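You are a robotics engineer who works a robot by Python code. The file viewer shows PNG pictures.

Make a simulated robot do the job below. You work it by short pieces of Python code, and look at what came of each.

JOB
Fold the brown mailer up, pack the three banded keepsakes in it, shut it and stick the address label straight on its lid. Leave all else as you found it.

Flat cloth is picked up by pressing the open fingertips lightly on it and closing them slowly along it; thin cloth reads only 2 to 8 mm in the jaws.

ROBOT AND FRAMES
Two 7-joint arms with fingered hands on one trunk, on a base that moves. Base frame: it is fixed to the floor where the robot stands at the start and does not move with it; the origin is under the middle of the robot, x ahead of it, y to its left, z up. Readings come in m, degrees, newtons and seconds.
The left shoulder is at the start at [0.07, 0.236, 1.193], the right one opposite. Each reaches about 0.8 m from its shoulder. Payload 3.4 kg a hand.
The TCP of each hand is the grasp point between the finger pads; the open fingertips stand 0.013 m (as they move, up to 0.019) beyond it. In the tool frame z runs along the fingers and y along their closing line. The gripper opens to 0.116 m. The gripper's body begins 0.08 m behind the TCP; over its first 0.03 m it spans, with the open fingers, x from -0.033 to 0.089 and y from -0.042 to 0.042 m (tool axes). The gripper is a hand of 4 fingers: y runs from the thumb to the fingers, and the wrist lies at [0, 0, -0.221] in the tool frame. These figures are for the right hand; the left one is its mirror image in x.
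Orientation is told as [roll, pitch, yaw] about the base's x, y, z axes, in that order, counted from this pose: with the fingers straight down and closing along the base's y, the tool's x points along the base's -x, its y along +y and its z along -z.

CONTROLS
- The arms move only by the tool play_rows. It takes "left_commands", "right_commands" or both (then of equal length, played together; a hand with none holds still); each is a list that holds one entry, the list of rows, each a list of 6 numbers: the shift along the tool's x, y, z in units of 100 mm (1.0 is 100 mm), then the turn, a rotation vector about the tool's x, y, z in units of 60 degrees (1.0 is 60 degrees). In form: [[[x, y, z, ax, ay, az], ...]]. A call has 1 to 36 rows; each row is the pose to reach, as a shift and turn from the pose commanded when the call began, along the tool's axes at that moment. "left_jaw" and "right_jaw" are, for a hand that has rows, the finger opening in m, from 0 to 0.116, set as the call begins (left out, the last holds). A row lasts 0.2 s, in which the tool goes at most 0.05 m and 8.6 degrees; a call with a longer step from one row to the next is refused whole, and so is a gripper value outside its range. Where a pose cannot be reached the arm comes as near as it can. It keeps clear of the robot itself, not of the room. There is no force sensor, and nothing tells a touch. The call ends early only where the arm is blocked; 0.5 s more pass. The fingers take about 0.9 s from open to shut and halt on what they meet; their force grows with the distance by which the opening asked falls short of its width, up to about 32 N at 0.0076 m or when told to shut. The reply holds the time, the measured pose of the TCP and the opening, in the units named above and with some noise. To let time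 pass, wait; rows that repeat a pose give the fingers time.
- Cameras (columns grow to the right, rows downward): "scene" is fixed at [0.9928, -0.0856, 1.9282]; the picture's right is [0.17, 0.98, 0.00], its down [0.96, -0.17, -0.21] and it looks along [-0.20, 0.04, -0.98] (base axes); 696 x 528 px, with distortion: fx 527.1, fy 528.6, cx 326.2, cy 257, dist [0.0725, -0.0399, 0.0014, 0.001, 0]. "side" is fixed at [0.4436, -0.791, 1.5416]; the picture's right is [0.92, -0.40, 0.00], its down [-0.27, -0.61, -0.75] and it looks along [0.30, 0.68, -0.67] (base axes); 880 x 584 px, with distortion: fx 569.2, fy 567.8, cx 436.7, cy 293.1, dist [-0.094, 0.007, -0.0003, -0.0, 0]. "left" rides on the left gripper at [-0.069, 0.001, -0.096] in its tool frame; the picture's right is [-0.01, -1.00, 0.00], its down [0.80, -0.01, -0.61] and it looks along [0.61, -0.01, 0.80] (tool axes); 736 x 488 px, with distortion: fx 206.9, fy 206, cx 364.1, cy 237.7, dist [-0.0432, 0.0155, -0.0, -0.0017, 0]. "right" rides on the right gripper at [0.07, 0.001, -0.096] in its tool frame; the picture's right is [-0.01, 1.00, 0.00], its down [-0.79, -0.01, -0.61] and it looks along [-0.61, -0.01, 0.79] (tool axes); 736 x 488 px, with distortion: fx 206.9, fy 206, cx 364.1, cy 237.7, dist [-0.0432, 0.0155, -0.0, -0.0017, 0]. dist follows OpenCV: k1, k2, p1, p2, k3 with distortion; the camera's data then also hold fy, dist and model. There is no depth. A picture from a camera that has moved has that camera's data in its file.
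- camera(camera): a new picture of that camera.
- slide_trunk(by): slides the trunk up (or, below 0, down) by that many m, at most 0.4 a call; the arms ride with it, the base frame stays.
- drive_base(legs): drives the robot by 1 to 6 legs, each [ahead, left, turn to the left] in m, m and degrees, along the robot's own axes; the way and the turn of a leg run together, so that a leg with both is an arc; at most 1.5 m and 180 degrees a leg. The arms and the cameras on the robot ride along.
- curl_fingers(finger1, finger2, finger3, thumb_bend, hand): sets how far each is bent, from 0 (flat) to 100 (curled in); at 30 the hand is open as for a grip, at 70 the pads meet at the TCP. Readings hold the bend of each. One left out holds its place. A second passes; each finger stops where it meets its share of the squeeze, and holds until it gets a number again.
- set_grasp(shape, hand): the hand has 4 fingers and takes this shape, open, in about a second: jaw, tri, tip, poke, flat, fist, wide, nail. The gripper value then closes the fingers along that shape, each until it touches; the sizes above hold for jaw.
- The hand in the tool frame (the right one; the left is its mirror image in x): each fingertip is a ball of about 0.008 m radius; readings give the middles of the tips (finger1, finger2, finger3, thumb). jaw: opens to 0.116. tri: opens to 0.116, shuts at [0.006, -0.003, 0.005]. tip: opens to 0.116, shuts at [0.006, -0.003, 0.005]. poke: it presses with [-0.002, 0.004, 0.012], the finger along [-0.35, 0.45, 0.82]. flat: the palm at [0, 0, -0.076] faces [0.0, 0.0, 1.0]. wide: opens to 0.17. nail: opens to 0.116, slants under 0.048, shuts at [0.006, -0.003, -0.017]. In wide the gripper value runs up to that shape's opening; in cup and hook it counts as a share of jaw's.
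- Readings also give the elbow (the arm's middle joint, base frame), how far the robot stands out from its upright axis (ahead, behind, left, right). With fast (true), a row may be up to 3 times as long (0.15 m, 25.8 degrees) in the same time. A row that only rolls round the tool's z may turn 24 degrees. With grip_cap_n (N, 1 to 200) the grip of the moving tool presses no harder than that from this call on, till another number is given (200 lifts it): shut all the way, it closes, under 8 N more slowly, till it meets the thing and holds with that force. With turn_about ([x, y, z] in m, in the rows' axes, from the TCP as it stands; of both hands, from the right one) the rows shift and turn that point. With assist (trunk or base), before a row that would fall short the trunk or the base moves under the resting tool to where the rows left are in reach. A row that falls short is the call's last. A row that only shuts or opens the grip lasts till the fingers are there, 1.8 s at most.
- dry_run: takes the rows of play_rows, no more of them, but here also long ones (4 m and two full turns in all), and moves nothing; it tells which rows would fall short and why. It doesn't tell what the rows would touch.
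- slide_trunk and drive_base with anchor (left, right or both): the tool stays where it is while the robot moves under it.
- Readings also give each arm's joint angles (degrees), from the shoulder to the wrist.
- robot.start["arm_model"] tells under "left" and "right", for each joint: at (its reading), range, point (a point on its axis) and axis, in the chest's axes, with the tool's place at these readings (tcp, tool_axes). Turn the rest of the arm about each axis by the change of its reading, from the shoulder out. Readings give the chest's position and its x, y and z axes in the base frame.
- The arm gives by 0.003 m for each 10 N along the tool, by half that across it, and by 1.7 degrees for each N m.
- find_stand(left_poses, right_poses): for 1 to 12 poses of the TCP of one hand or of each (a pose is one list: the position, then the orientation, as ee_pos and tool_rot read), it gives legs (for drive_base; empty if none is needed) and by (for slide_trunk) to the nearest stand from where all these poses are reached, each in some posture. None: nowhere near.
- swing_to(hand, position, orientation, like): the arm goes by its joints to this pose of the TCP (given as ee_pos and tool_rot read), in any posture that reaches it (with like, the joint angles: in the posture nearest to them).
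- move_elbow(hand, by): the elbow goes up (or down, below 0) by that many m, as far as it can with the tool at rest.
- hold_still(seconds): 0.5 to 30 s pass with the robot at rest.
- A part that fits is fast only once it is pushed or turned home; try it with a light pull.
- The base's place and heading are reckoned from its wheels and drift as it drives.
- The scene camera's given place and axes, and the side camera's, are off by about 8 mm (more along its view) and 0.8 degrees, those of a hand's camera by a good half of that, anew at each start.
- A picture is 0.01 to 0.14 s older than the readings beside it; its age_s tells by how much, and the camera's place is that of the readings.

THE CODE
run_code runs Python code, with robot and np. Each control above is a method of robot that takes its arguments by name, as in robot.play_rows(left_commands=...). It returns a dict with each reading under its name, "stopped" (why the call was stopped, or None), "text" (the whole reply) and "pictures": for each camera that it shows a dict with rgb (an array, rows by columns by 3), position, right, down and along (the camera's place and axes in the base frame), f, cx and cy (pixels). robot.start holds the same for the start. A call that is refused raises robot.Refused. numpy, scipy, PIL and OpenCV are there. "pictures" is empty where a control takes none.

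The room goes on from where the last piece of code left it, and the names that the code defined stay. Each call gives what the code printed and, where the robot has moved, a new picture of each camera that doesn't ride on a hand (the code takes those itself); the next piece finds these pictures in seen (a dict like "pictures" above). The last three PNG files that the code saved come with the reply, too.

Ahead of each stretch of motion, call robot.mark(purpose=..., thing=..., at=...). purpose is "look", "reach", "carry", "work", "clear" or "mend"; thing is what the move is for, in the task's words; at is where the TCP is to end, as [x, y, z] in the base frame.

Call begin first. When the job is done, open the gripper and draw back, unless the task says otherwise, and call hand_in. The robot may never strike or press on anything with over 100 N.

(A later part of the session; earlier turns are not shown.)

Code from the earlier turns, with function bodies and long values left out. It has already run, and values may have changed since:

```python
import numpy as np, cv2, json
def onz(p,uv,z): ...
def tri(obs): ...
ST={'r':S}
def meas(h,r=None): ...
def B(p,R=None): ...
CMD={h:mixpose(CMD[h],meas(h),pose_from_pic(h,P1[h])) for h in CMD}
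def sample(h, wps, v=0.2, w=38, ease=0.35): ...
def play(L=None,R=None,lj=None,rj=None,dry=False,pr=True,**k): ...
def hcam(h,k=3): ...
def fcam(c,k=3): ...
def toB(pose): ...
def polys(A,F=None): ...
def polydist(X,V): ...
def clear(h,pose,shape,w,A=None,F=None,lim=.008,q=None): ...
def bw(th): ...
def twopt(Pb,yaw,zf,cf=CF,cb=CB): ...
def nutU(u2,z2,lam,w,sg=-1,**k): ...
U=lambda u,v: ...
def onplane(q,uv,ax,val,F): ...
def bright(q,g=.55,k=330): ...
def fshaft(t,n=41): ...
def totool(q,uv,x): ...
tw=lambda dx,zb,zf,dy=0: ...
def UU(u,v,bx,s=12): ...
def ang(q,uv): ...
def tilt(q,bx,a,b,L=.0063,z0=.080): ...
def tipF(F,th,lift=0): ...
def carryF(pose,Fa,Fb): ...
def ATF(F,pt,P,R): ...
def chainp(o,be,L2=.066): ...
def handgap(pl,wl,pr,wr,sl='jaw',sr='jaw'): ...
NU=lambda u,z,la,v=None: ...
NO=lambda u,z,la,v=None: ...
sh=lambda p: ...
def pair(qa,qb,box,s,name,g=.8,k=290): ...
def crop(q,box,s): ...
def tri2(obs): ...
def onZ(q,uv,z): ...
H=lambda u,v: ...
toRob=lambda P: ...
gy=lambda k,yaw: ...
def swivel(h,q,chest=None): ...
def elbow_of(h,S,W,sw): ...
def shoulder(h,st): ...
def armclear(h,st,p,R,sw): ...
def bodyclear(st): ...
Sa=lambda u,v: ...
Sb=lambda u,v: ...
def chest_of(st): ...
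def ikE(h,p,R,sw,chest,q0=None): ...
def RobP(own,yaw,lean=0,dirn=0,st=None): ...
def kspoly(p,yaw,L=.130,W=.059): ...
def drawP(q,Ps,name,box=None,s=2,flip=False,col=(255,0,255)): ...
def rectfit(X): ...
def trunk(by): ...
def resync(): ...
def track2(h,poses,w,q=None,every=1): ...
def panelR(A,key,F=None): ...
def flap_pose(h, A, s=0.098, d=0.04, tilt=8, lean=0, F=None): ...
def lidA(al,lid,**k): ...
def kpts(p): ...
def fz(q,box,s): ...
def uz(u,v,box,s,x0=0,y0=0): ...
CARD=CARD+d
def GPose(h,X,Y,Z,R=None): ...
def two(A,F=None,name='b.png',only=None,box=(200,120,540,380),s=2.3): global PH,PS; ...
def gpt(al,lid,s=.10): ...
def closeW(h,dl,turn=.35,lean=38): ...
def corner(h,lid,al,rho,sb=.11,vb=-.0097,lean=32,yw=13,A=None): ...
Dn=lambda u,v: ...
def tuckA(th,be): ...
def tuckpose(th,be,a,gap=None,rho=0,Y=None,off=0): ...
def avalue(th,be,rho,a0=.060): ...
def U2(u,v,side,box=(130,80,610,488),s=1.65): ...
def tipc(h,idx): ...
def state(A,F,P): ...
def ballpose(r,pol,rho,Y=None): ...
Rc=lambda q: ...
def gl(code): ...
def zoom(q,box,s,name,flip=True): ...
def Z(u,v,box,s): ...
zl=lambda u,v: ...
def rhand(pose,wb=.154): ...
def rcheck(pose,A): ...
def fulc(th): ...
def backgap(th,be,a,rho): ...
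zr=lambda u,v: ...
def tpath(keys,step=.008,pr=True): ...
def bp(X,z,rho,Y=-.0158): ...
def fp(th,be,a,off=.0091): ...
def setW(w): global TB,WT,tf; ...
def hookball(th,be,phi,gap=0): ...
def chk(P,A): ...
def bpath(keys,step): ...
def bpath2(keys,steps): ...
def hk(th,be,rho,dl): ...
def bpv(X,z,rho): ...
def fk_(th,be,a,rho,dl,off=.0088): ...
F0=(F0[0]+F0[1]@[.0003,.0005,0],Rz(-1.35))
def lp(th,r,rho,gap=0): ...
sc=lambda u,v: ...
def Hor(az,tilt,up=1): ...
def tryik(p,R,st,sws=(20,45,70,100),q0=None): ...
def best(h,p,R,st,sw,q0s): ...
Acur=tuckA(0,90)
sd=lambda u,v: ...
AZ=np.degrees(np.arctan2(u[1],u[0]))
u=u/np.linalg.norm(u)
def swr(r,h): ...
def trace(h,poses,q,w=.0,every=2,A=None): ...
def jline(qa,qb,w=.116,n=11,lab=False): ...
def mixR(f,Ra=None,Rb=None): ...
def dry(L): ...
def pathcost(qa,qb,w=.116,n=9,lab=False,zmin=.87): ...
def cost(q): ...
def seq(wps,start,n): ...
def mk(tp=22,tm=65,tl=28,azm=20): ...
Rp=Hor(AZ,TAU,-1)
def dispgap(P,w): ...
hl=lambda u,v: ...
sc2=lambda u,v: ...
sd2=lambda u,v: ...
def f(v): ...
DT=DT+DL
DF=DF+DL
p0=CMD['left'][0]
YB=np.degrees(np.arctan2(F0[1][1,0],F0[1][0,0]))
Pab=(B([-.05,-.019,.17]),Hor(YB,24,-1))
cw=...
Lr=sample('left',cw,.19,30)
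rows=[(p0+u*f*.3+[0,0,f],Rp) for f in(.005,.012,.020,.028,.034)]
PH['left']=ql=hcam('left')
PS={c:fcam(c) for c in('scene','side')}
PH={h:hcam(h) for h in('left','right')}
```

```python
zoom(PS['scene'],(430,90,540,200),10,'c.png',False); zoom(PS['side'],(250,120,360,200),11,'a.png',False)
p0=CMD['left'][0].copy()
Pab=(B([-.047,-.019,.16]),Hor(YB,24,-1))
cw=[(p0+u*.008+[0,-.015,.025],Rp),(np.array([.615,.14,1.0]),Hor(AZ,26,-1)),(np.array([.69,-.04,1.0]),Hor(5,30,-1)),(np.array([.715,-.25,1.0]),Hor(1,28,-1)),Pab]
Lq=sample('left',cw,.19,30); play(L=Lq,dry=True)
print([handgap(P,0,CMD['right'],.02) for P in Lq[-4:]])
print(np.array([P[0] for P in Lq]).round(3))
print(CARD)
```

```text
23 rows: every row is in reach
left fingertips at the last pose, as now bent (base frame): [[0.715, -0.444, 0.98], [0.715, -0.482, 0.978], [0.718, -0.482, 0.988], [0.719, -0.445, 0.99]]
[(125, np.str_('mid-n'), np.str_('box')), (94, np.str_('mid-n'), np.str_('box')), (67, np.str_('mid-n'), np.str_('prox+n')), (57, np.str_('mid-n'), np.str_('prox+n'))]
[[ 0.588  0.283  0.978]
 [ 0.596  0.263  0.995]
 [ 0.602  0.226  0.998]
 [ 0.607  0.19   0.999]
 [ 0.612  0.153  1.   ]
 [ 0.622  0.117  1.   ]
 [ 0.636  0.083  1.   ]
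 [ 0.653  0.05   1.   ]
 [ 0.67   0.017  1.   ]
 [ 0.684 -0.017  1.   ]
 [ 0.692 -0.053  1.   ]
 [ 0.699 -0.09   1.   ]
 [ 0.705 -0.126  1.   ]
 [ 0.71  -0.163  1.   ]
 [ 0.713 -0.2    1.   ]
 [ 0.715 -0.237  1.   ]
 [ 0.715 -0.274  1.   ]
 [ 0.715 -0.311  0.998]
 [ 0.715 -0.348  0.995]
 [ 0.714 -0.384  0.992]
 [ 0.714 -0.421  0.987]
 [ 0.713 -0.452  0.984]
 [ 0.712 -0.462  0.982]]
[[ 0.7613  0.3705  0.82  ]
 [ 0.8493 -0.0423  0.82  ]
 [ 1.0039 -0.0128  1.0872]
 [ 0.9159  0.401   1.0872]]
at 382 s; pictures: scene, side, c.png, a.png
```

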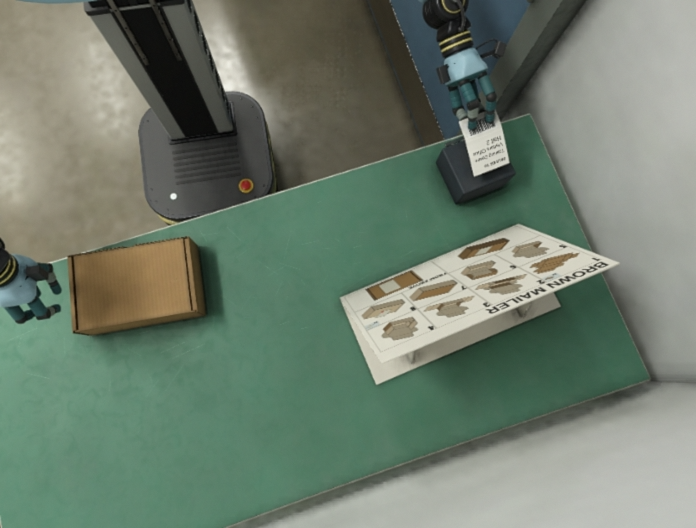

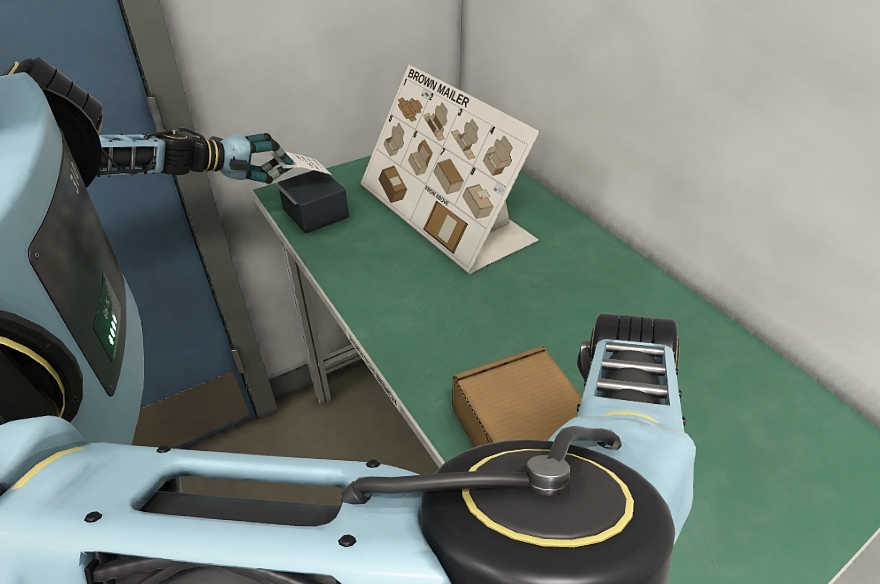

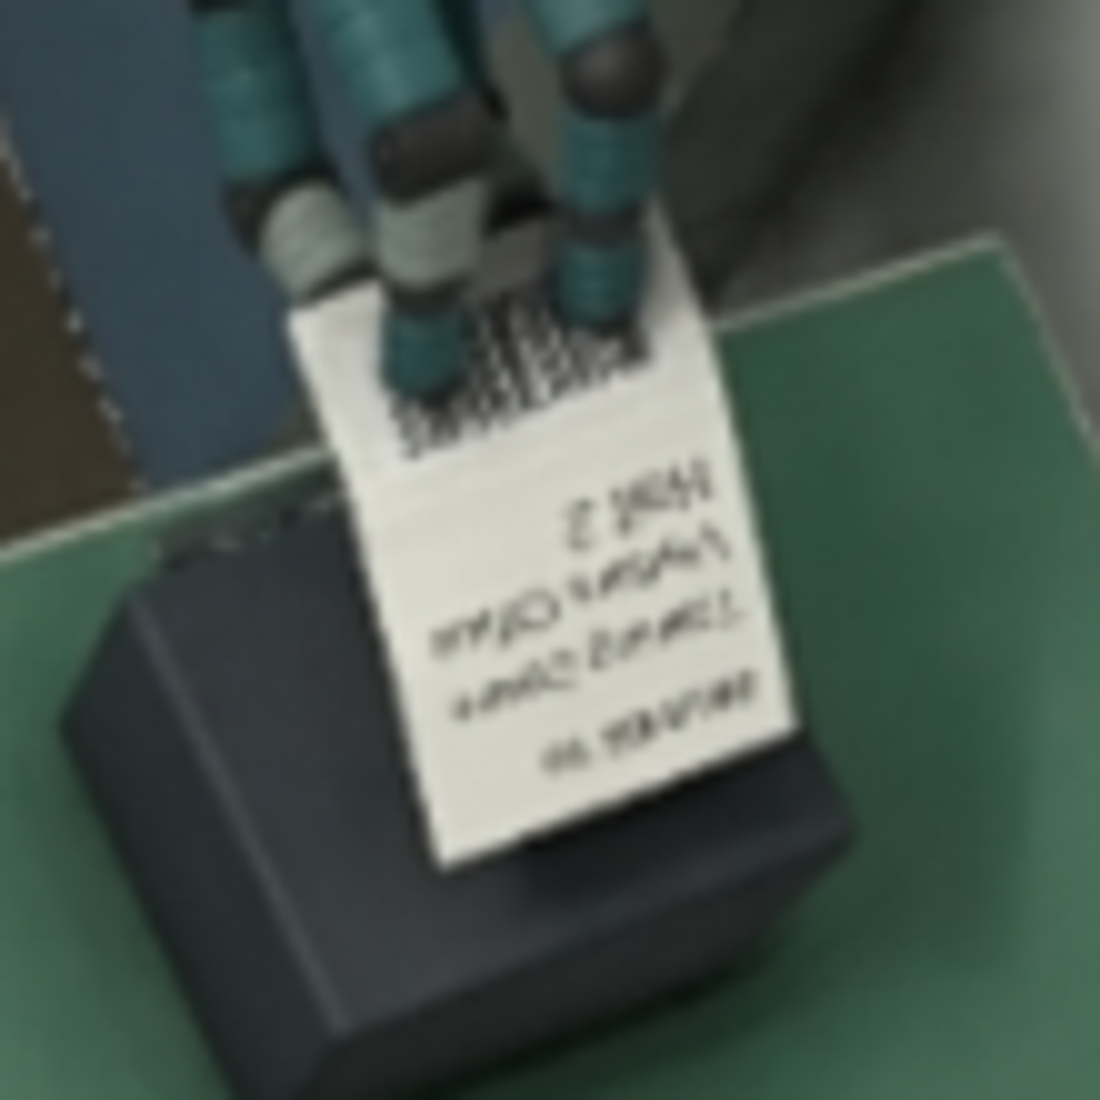

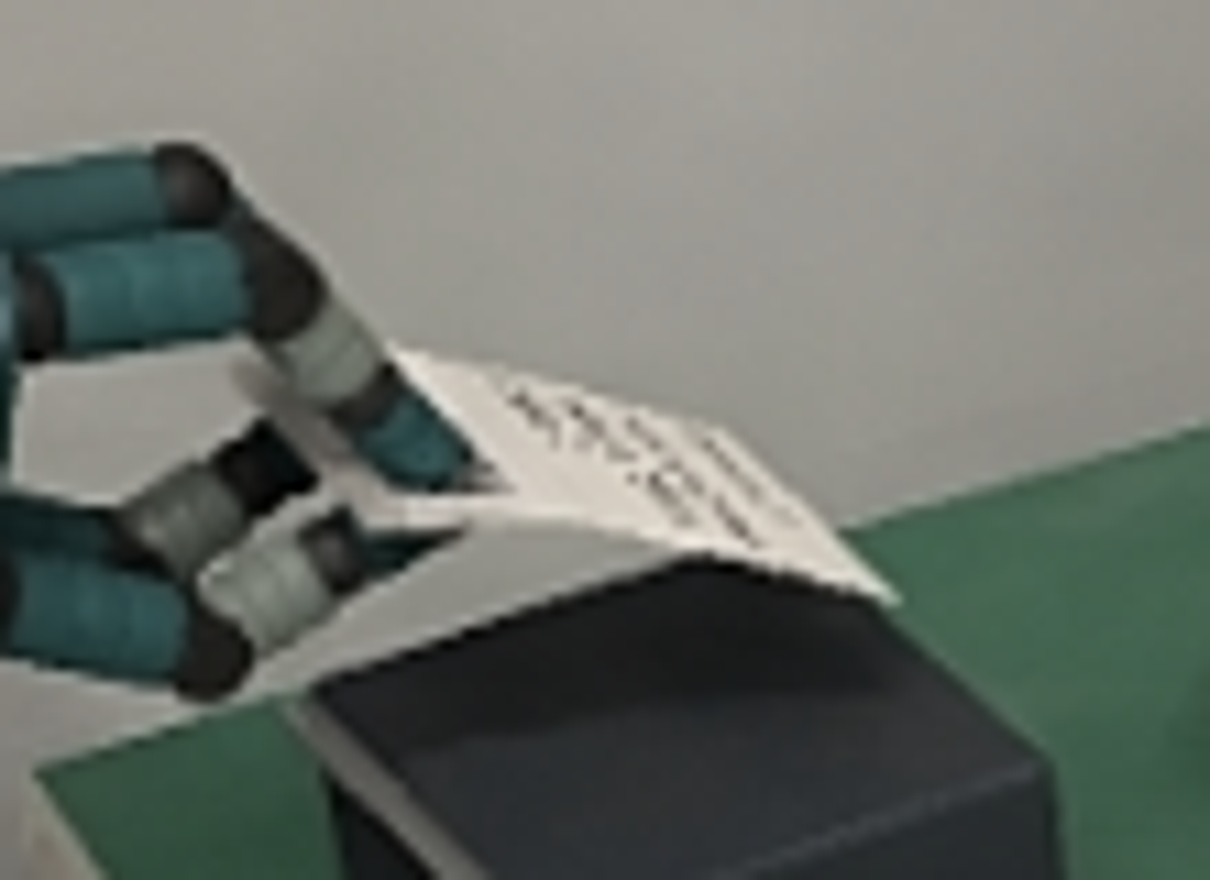

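```python
sc=lambda x,y:np.array([x/10+429.5,y/10+89.5]); sd=lambda x,y:np.array([x/11+249.5,y/11+119.5])
pl,Rl=meas('left')
cs={'nr':(sc(290,315),sd(358,522)),'nl':(sc(655,195),sd(228,365)),'fr':(sc(442,870),sd(902,603)),'fl':(sc(800,722),sd(725,428))}
XX={}
for k,(a,b) in cs.items():
    X,e=tri([(PS['scene'],a),(PS['side'],b)]); XX[k]=X; print(k,X.round(4),e,((X+[.008,.005,0]-pl)@Rl).round(4))
for a,b in [('nr','nl'),('fr','fl'),('nr','fr'),('nl','fl')]: d=XX[b]-XX[a]; print(a,b,np.linalg.norm(d).round(4),np.degrees(np.arctan2(d[1],d[0])).round(1),np.degrees(np.arcsin(d[2]/np.linalg.norm(d))).round(1))
```

```text
nr [0.5707 0.2415 0.9781] [0.76, 0.73] [ 0.0363 -0.0002 -0.0158]
nl [0.5602 0.3163 0.977 ] [0.12, 0.13] [-0.0392 -0.0007 -0.0112]
fr [0.6719 0.2617 0.9266] [0.01, 0.03] [0.0365 0.0083 0.0992]
fl [0.6564 0.3368 0.9314] [0.15, 0.12] [-0.0402  0.0041  0.0972]
nr nl 0.0756 98.0 -0.8
fr fl 0.0768 101.6 3.6
nr fr 0.1153 11.3 -26.5
nl fl 0.1084 12.0 -24.8
at 382 s; pictures: none, as the robot has not moved
```

```python
robot.mark(purpose='carry',thing='address label',at=[float(x) for x in Pab[0]])
play(L=Lq)
PS={c:fcam(c) for c in('scene','side')}; PH={h:hcam(h) for h in('left','right')}
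zoom(PS['scene'],(0,170,260,370),5.5,'c.png',False); zoom(PH['right'],(100,40,636,448),2.6,'a.png',True); zoom(PH['left'],(100,40,636,448),2.6,'b.png',False)
print(toB(meas('left'))[0],ST['r']['left_tool_rot'],ST['r']['left_opening'])
```

```text
left B [-0.0452 -0.0197  0.1607] err mm [ 1.8 -0.7  0.7] rot [ 0.4  0.1 -0. ] open 0.0026 q [  66.   -1. -110.   88.    0.  -90.  -70.]
right B [ 0.0185 -0.1339  0.1436] err mm [ 3.5  1.1 -1.4] rot [-0.2  0.   0.4] open 0.0193 q [  96.   34. -121.   83.  -91.   55.   50.]
t 388.1 stopped None
[-0.0452 -0.0197  0.1607] [-65.9, -0.4, 88.6] 0.0026
at 388 s; pictures: scene, side, c.png, a.png, b.png
```

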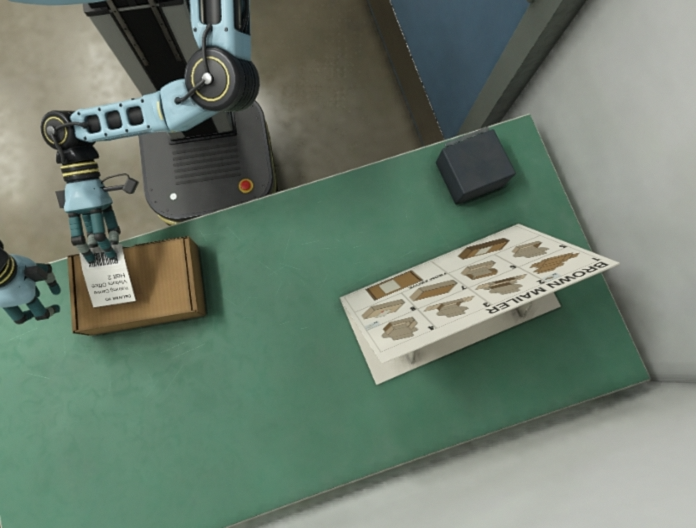

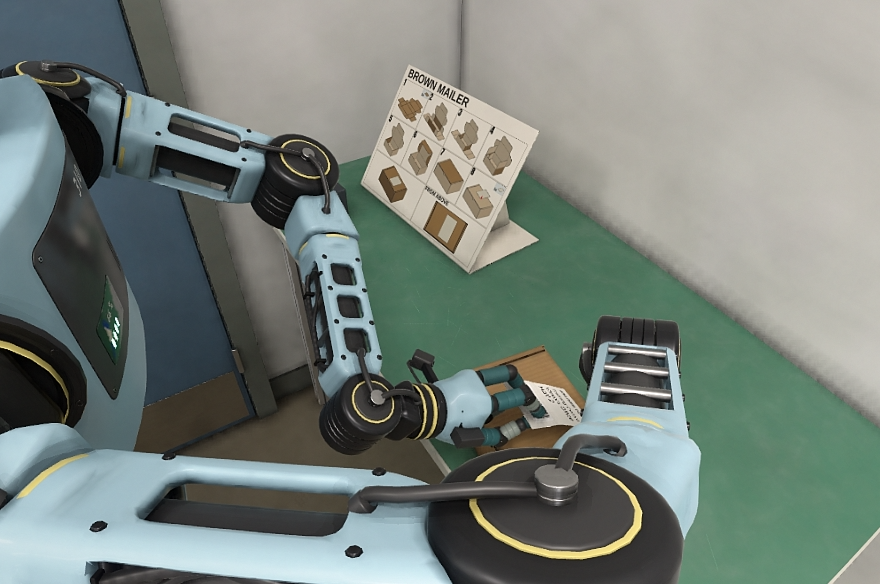

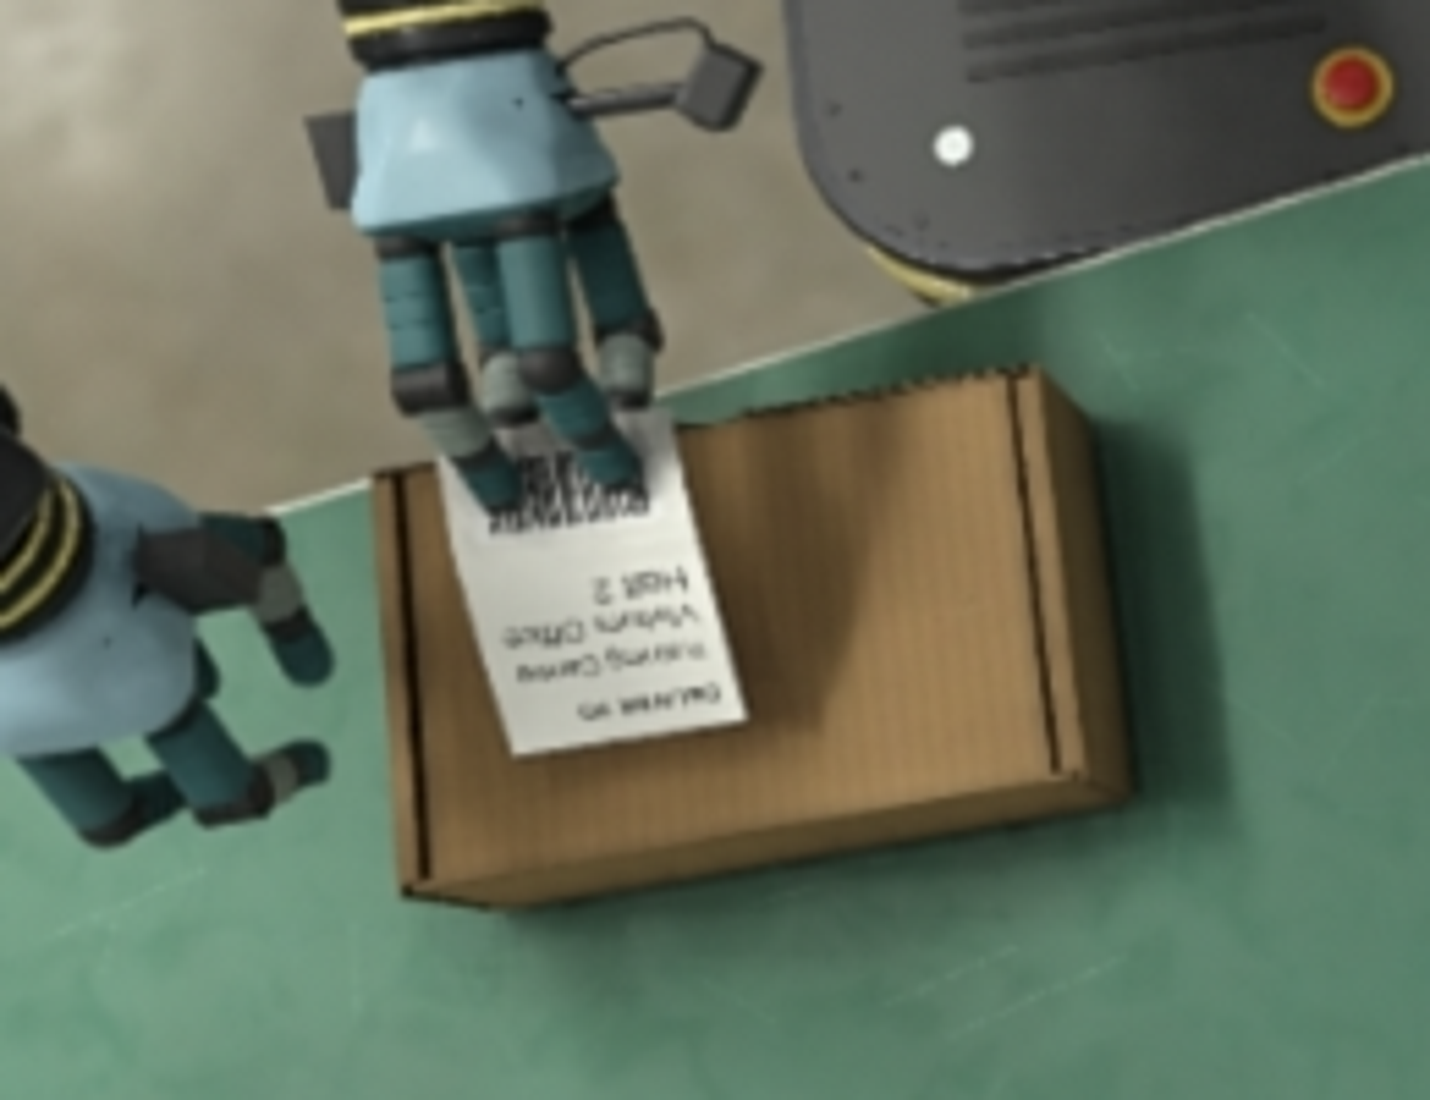

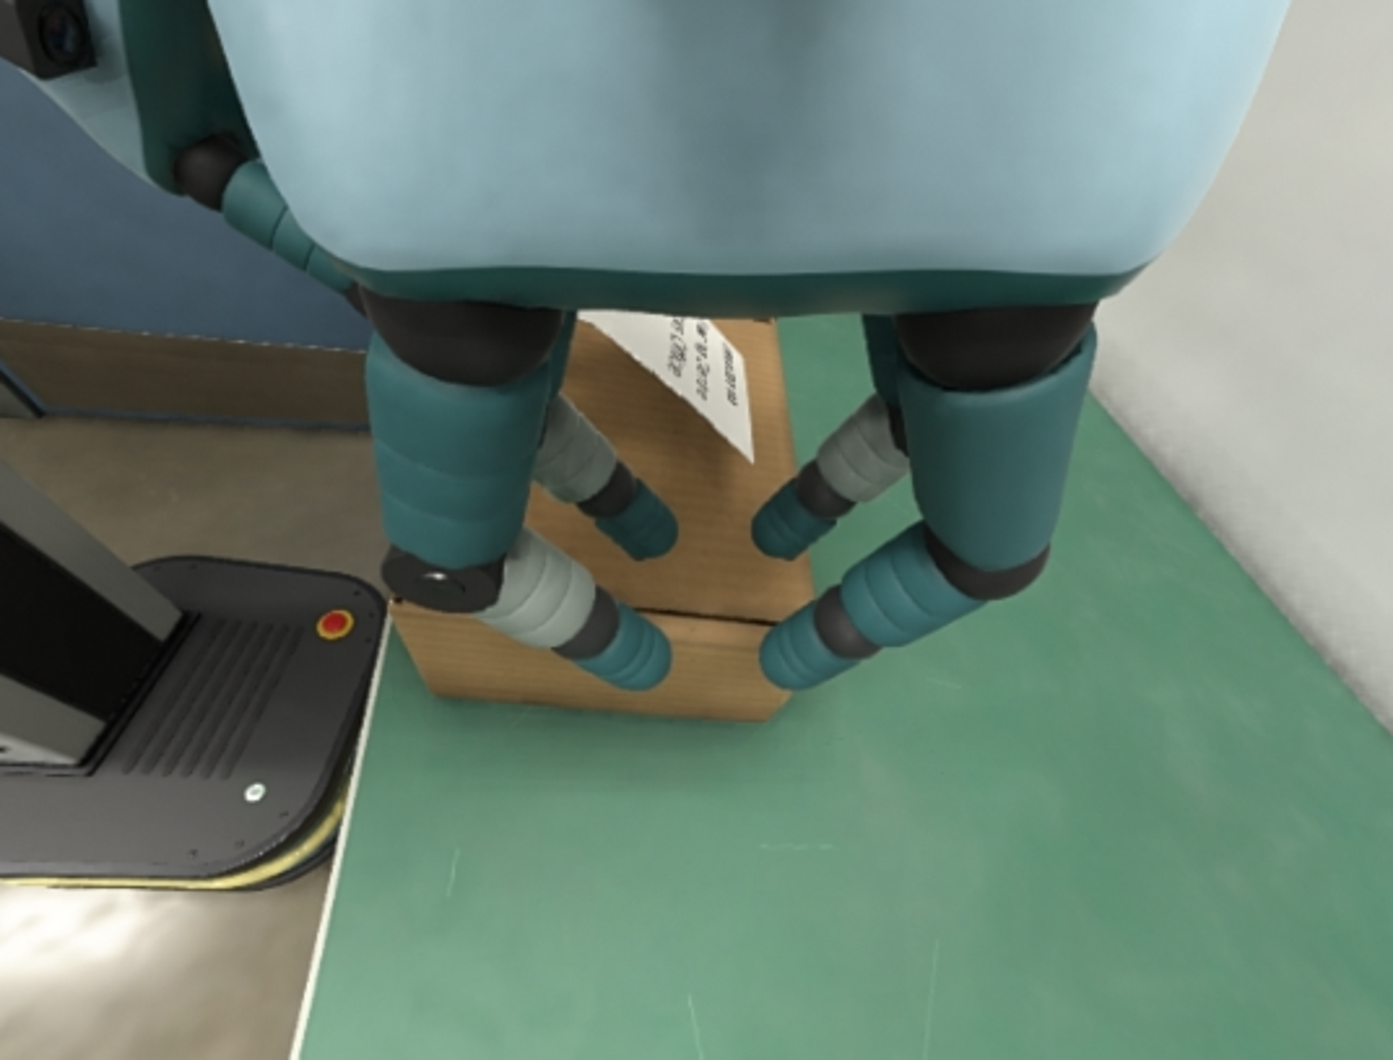

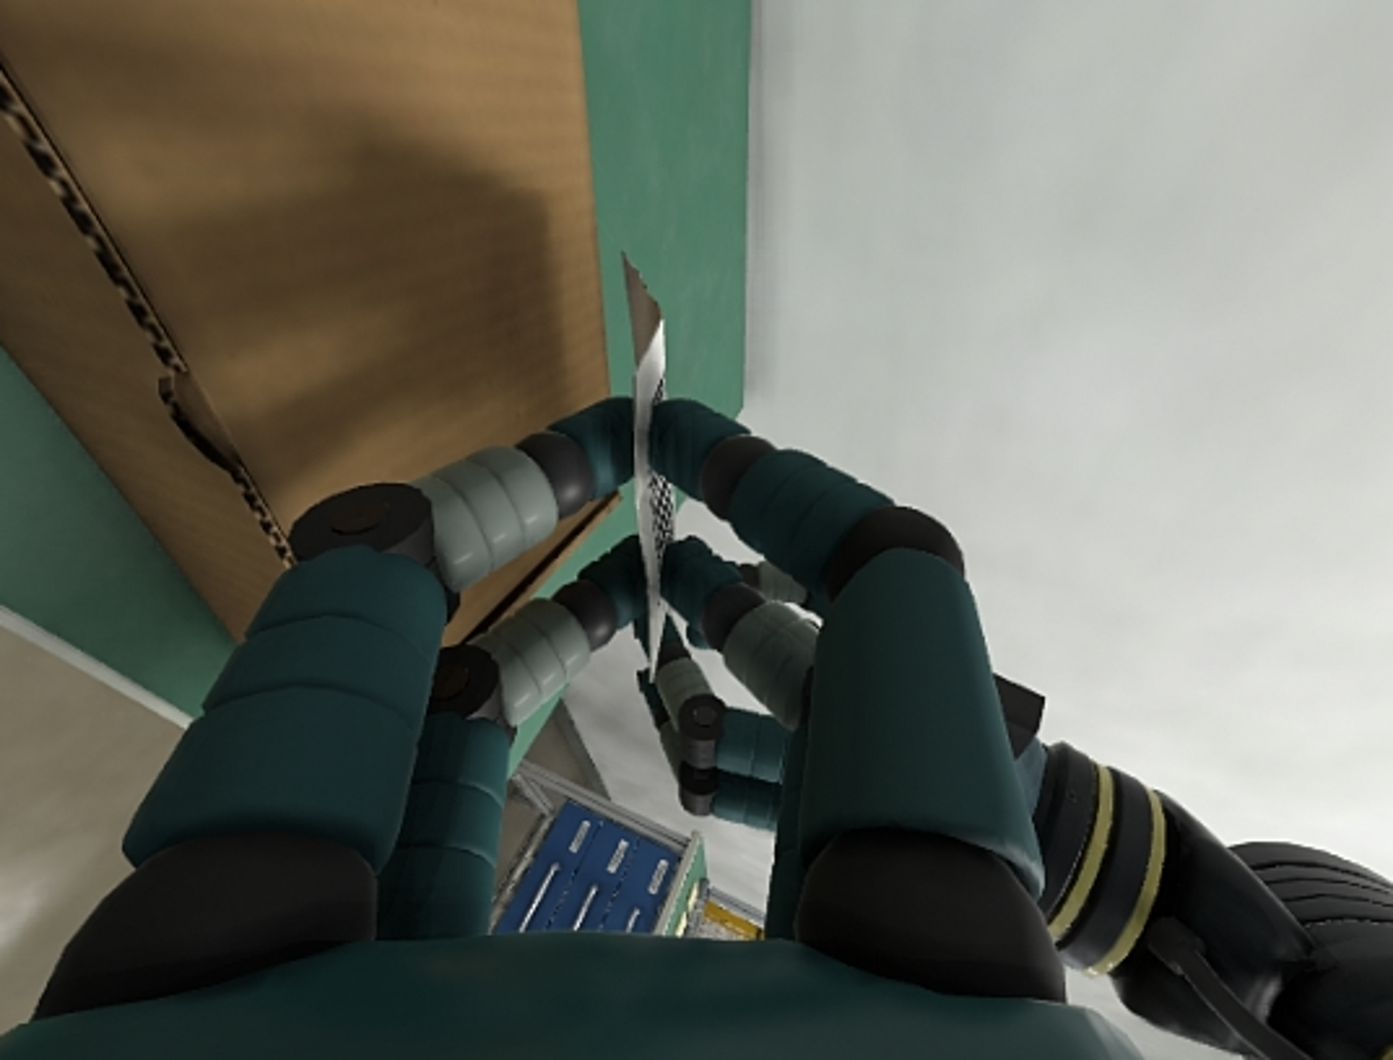

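```python
from scipy.ndimage import map_coordinates
from scipy.optimize import least_squares
def edgefit(q,a,b,half=3.,n=25,ch=None,lo=.1,hi=.9,sign=0):
    im=np.asarray(q['rgb'],float); g=im.mean(2) if ch is None else im@np.array(ch,float)
    a,b=np.array(a,float),np.array(b,float); t=(b-a)/np.linalg.norm(b-a); nn=np.array([-t[1],t[0]]); out=[]
    s=np.arange(-half,half+.01,.1)
    for f in np.linspace(lo,hi,n):
        c=a+f*(b-a); P=c[None,None]+s[:,None,None]*nn+np.array([-.7,0,.7])[None,:,None]*t
        v=map_coordinates(g,[P[...,1],P[...,0]],order=3).mean(1); d=np.gradient(v); d=np.abs(d) if sign==0 else d*sign
        k=d.argmax(); w=np.clip(d-.5*d[k],0,None)*(np.abs(s-s[k])<1.3); out.append(c+nn*(s*w).sum()/w.sum())
    return np.array(out)
def lineB(q,uv,z):
    P=(onz(q,uv,z+F0[0][2])-F0[0])@F0[1]; c=P.mean(0); d=np.linalg.svd(P-c)[2][0]; r=(P-c)@np.array([-d[1],d[0],0]); return c.round(4),round((np.degrees(np.arctan2(d[1],d[0]))+45)%90-45,2),r.std().round(4)
sc=lambda x,y:np.array([x/5.5-.5,y/5.5+169.5]); q=PS['scene']
# label far corners
rc=lambda x,y:np.array([735-(x/2.6+99.5),487-(y/2.6+39.5)]); lc=lambda x,y:np.array([x/2.6+99.5,y/2.6+39.5])
for nm,ob in [('fr',[(q,sc(511,757)),(PH['right'],rc(754,464))]),('fl',[(q,sc(749,720)),(PH['right'],rc(742,353))]),('fl2',[(q,sc(749,720)),(PH['left'],lc(623,250))])]:
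    X,e=tri(ob); print(nm,((X-F0[0])@F0[1]).round(4),e,((X-meas('left')[0])@meas('left')[1]).round(4))
print('far edge',lineB(q,edgefit(q,sc(511,757),sc(749,720)),.113))
print('back edge',lineB(q,edgefit(q,sc(430,880),sc(1060,775),2.),.079))
print('left gap',lineB(q,edgefit(q,sc(1012,380),sc(1058,770),2.5,sign=1),.079),lineB(q,edgefit(q,sc(1012,380),sc(1058,770),2.5,sign=-1),.079))
print('right gap',lineB(q,edgefit(q,sc(398,480),sc(427,878),2.5,sign=1),.079),lineB(q,edgefit(q,sc(398,480),sc(427,878),2.5,sign=-1),.079))
print('right outer',lineB(q,edgefit(q,sc(372,480),sc(402,885),2.5,ch=[1,-1,0]),.079))
print('front',lineB(q,edgefit(q,sc(760,412),sc(1030,367),2.5,ch=[1,-1,0]),.079))
lid=np.array([B([x,y,.079]) for x,y in[(-.0775,-.107),(.0775,-.107),(.0775,.107),(-.0775,.107)]])
tg=np.array([B([x,y,.079]) for x,y in[(-.0595,-.0575),(.0555,-.0575),(.0555,.0195),(-.0595,.0195)]])
drawP(q,[lid,tg],'c.png',np.array((40,210,230,350)),7); drawP(PH['right'],[lid,tg],'a.png',np.array((200,120,540,380)),4,True); drawP(PH['left'],[lid,tg],'b.png',np.array((0,0,460,330)),3)
```

```text
fr [ 0.04   -0.0629  0.1158] [0.4, 0.71] [0.0435 0.0059 0.096 ]
fl [0.0394 0.0153 0.1115] [0.38, 0.55] [-0.0348  0.0106  0.0974]
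fl2 [0.0398 0.0153 0.1102] [0.28, 0.67] [-0.0347  0.0116  0.0984]
far edge (array([ 0.0401, -0.0244,  0.113 ]), np.float64(-0.35), np.float64(0.0001))
back edge (array([0.073 , 0.0004, 0.079 ]), np.float64(0.56), np.float64(0.0002))
left gap (array([-0.0024,  0.1065,  0.079 ]), np.float64(0.5), np.float64(0.0002)) (array([-0.0022,  0.11  ,  0.079 ]), np.float64(0.59), np.float64(0.0002))
right gap (array([ 0.0001, -0.1127,  0.079 ]), np.float64(0.6), np.float64(0.0001)) (array([ 0.0004, -0.1085,  0.079 ]), np.float64(0.59), np.float64(0.0001))
right outer (array([-0.    , -0.1202,  0.079 ]), np.float64(0.77), np.float64(0.0001))
front (array([-0.0793,  0.0659,  0.079 ]), np.float64(1.11), np.float64(0.0003))
Traceback (most recent call last):
  File "code309", line 27, in <module>
    drawP(q,[lid,tg],'c.png',np.array((40,210,230,350)),7); drawP(PH['right'],[lid,tg],'a.png',np.array((200,120,540,380)),4,True); drawP(PH['left'],[lid,tg],'b.png',np.array((0,0,460,330)),3)
    ~~~~~^^^^^^^^^^^^^^^^^^^^^^^^^^^^^^^^^^^^^^^^^^^^^^^^^
  File "code191", line 6, in drawP
    H,W=q['rgb'].shape[:2]; box=box or (0,0,W,H); im=crop(q,box,s); d=ImageDraw.Draw(im)
                                ^^^^^^^^^^^^^^^^
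ValueError: The truth value of an array with more than one element is ambiguous. Use a.any() or a.all()
at 388 s; pictures: none, as the robot has not moved
```

```python
drawP(q,[lid,tg],'c.png',(40,210,230,350),7); drawP(PH['right'],[lid,tg],'a.png',(200,120,540,380),4,True); drawP(PH['left'],[lid,tg],'b.png',(0,0,460,330),3)
print(Acur)
```

```text
{'f': 90, 'b': 92.3, 'lid': 87.7, 'tuck': 90, 'fR': 90, 'bR': 90, 'dL': 90, 'dR': 90, 'oR': 90, 'sR': 90, 'iR': 90, 'fL': 90, 'bL': 90, 'oL': 90, 'sL': 85, 'iL': 95}
at 388 s; pictures: c.png, a.png, b.png
```

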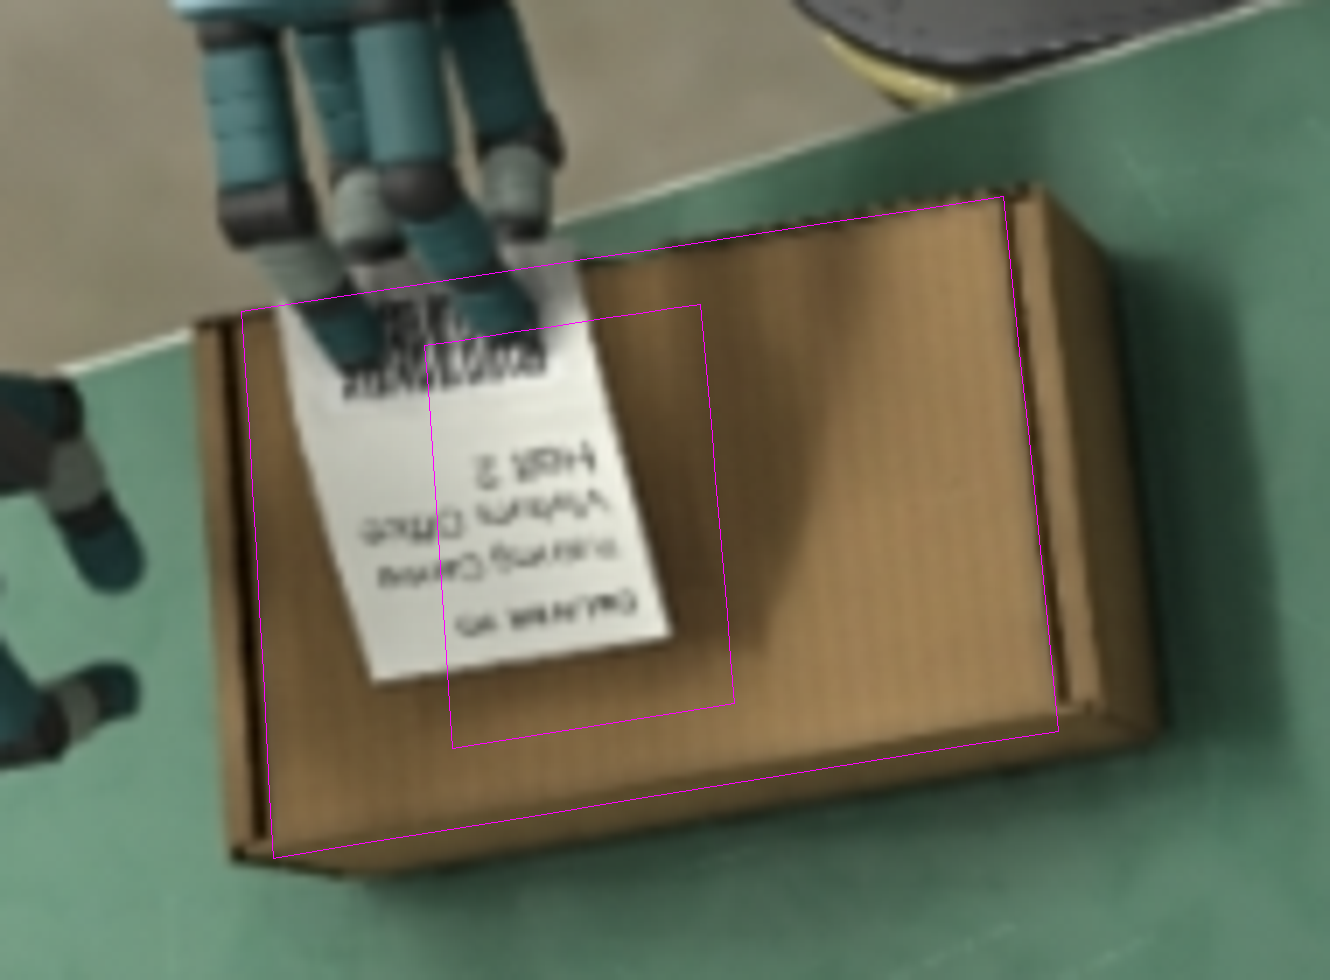

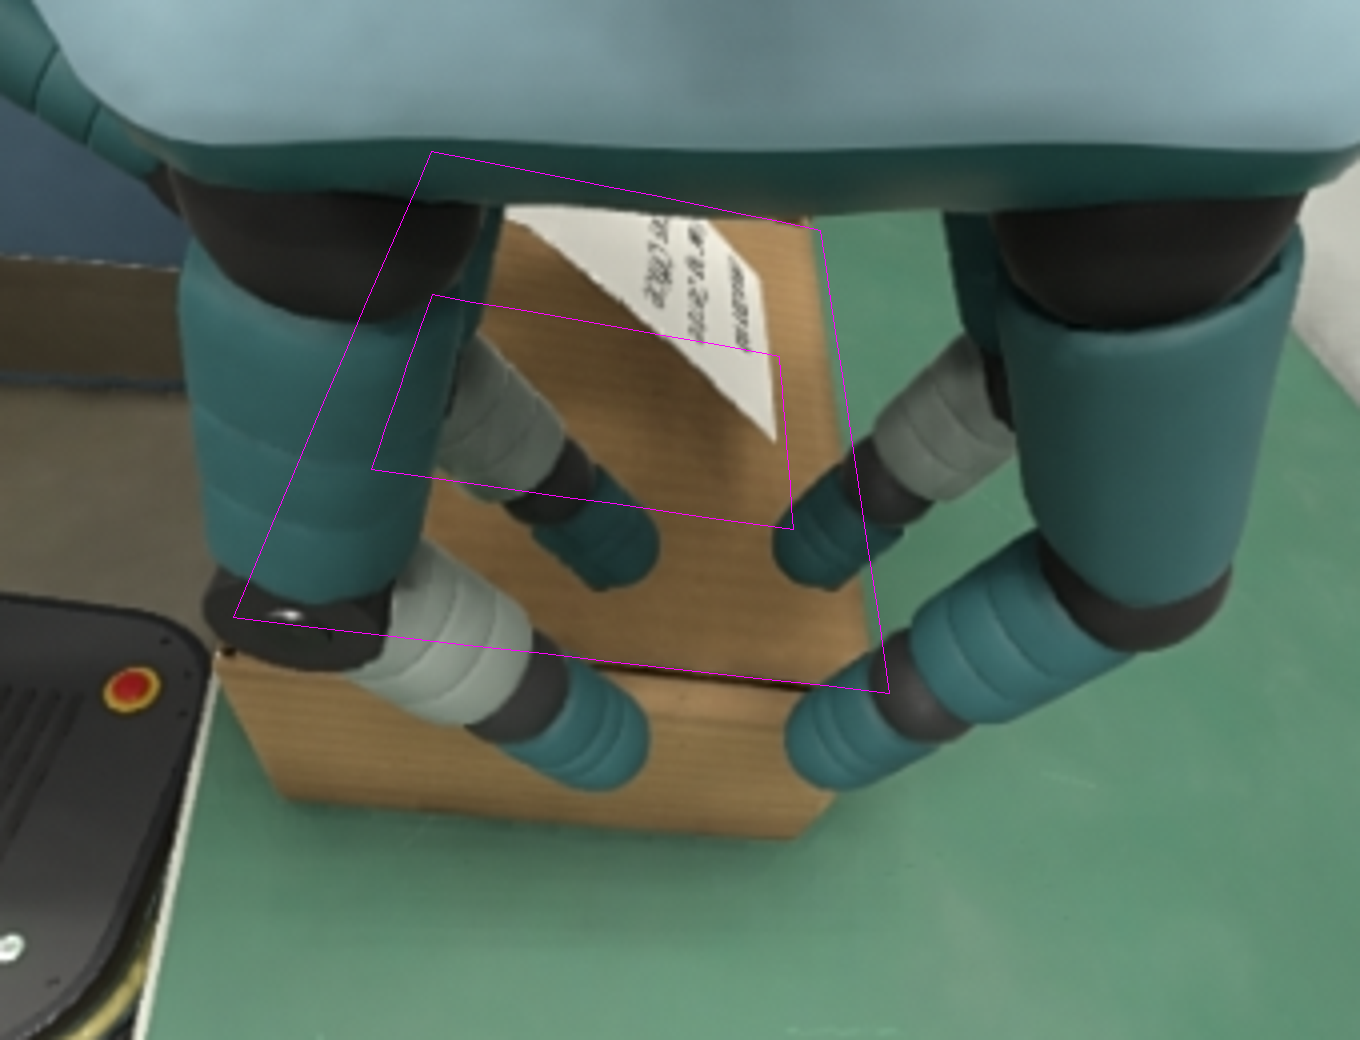

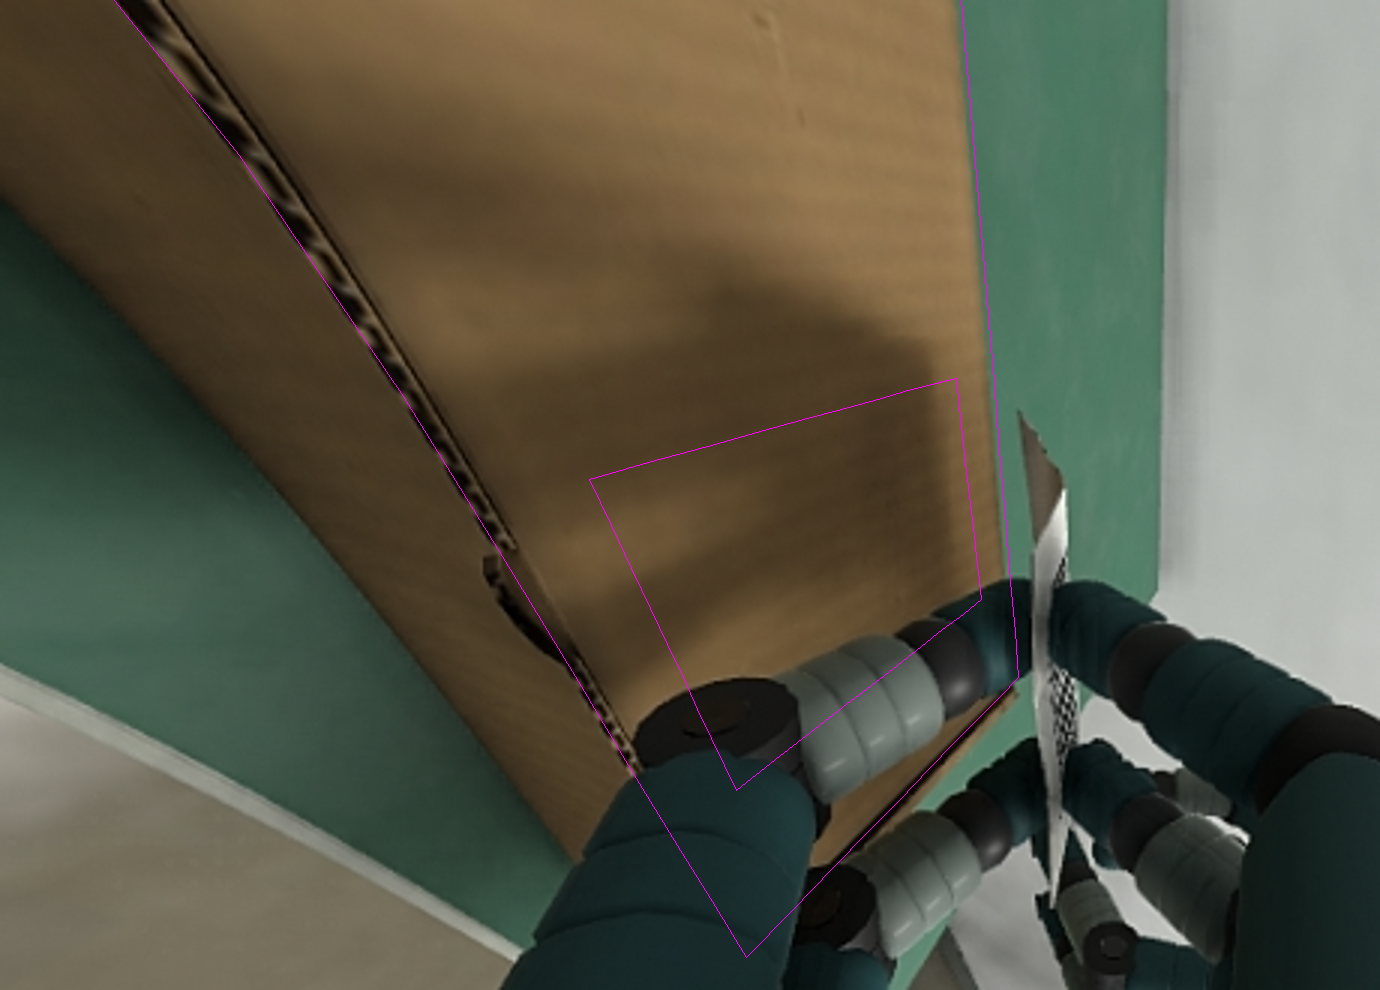

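```python
for k,V in polys(Acur,F0).items():
    if k in('lid','tuck','dL','f'): print(k,((V-F0[0])@F0[1]).round(4).tolist())
YL=YB+.5; YT=-.0150
for tilt in(24,28,32,36):
  for h in(.024,.028,.032):
    X=.055-.038-np.sqrt(.0605**2-h*h); P=(B([X,YT,.079+h]),Hor(YL,tilt,-1))
    setW(.02)
    print(tilt,h,round(X,4),clear('left',P,'jaw',0,Acur,lim=.012),clear('left',P,'jaw',.008,Acur,lim=.012),[handgap(P,.008,bp(.04,.087,r,-.019),.02)[0] for r in(0,6,12)])
for r in (0,4,8,12):
    print(r,end=' '); play(R=[bp(x,.087,r,-.019) for x in(.04,0,-.04)],dry=True)
```

```text
f [[-0.0757, -0.115, 0.0], [-0.0757, -0.115, 0.0778], [-0.0757, 0.115, 0.0778], [-0.0757, 0.115, 0.0]]
lid [[0.0726, -0.107, 0.0777], [-0.0759, -0.107, 0.0777], [-0.0759, 0.107, 0.0777], [0.0726, 0.107, 0.0777]]
tuck [[-0.0759, -0.103, 0.0777], [-0.0759, -0.103, 0.0237], [-0.0759, -0.098, 0.0107], [-0.0759, -0.085, 0.0057], [-0.0759, 0.085, 0.0057], [-0.0759, 0.098, 0.0107], [-0.0759, 0.103, 0.0237], [-0.0759, 0.103, 0.0777]]
dL [[0.0691, 0.107, 0.0777], [0.0661, 0.107, 0.0627], [0.0551, 0.107, 0.0457], [0.0351, 0.107, 0.0277], [0.0061, 0.107, 0.0082], [-0.0449, 0.107, 0.0082], [-0.0689, 0.107, 0.0777]]
24 0.024 -0.0385 ['f:mid+n -5', 'lid:mid+n -5', 'tuck:mid+n -5'] ['f:mid+n -7', 'lid:mid+n -7', 'tuck:mid+n -7'] [26, 21, 16]
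24 0.028 -0.0366 ['f:mid+c -1', 'lid:mid+n -1', 'tuck:mid+c -1'] ['f:mid+n -4', 'lid:mid+n -4', 'tuck:mid+n -4'] [23, 18, 13]
24 0.032 -0.0343 ['f:mid+n 1', 'lid:mid+n 1', 'tuck:mid+n 1'] ['f:mid+c -0', 'lid:mid+n -0', 'tuck:mid+n -0'] [19, 15, 11]
28 0.024 -0.0385 ['f:mid+n -2', 'lid:mid+n -2', 'tuck:mid+n -2'] ['f:mid+n -4', 'lid:mid+n -4', 'tuck:mid+n -4'] [26, 21, 16]
28 0.028 -0.0366 ['f:mid+n 1', 'lid:mid+n 1', 'tuck:mid+n 1'] ['f:mid+n -1', 'lid:mid+n -1', 'tuck:mid+n -1'] [22, 17, 13]
28 0.032 -0.0343 ['f:mid+n 5', 'lid:mid+n 5', 'tuck:mid+n 5'] ['f:mid+n 3', 'lid:mid+n 3', 'tuck:mid+n 3'] [19, 14, 10]
32 0.024 -0.0385 ['f:mid+n 1', 'lid:mid+n 1', 'tuck:mid+n 1'] ['f:mid+c -1', 'lid:mid+n -1', 'tuck:mid+c -1'] [25, 20, 15]
32 0.028 -0.0366 ['f:mid+n 4', 'lid:mid+n 4', 'tuck:mid+n 4'] ['f:mid+n 2', 'lid:mid+n 2', 'tuck:mid+n 2'] [22, 17, 12]
32 0.032 -0.0343 ['f:mid+c 8', 'lid:mid+n 8', 'tuck:mid+c 8'] ['f:mid+n 6', 'lid:mid+n 6', 'tuck:mid+n 6'] [19, 14, 10]
36 0.024 -0.0385 ['f:mid+n 4', 'lid:mid+n 4', 'tuck:mid+n 4'] ['f:mid+c 1', 'lid:mid+n 1', 'tuck:mid+c 2'] [24, 20, 15]
36 0.028 -0.0366 ['f:mid+n 7', 'lid:mid+n 7', 'tuck:mid+n 7'] ['f:mid+n 6', 'lid:mid+n 5', 'tuck:mid+n 6'] [22, 17, 12]
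36 0.032 -0.0343 ['f:mid+n 11', 'lid:mid+n 11', 'tuck:mid+n 11'] ['f:mid+n 9', 'lid:mid+n 9', 'tuck:mid+n 9'] [18, 14, 9]
0 3 rows: right hand would fall short: row 1 (row 1: the arm is stretched; short by 0.01 m and 1.0 degrees; another posture of the arm reaches the last pose; with assist the robot looks for a place from which the rows are in reach)
right fingertips at the last pose, as now bent (base frame): [[0.721, -0.48, 0.907], [0.723, -0.442, 0.907], [0.758, -0.443, 0.907], [0.757, -0.481, 0.907]]
4 3 rows: every row is in reach
right fingertips at the last pose, as now bent (base frame): [[0.721, -0.48, 0.907], [0.723, -0.442, 0.907], [0.758, -0.443, 0.91], [0.757, -0.481, 0.91]]
8 3 rows: every row is in reach
right fingertips at the last pose, as now bent (base frame): [[0.721, -0.48, 0.907], [0.723, -0.442, 0.907], [0.757, -0.443, 0.912], [0.757, -0.481, 0.912]]
12 3 rows: every row is in reach
right fingertips at the last pose, as now bent (base frame): [[0.721, -0.48, 0.907], [0.723, -0.442, 0.907], [0.757, -0.443, 0.915], [0.756, -0.481, 0.915]]
at 388 s; pictures: scene, side
```

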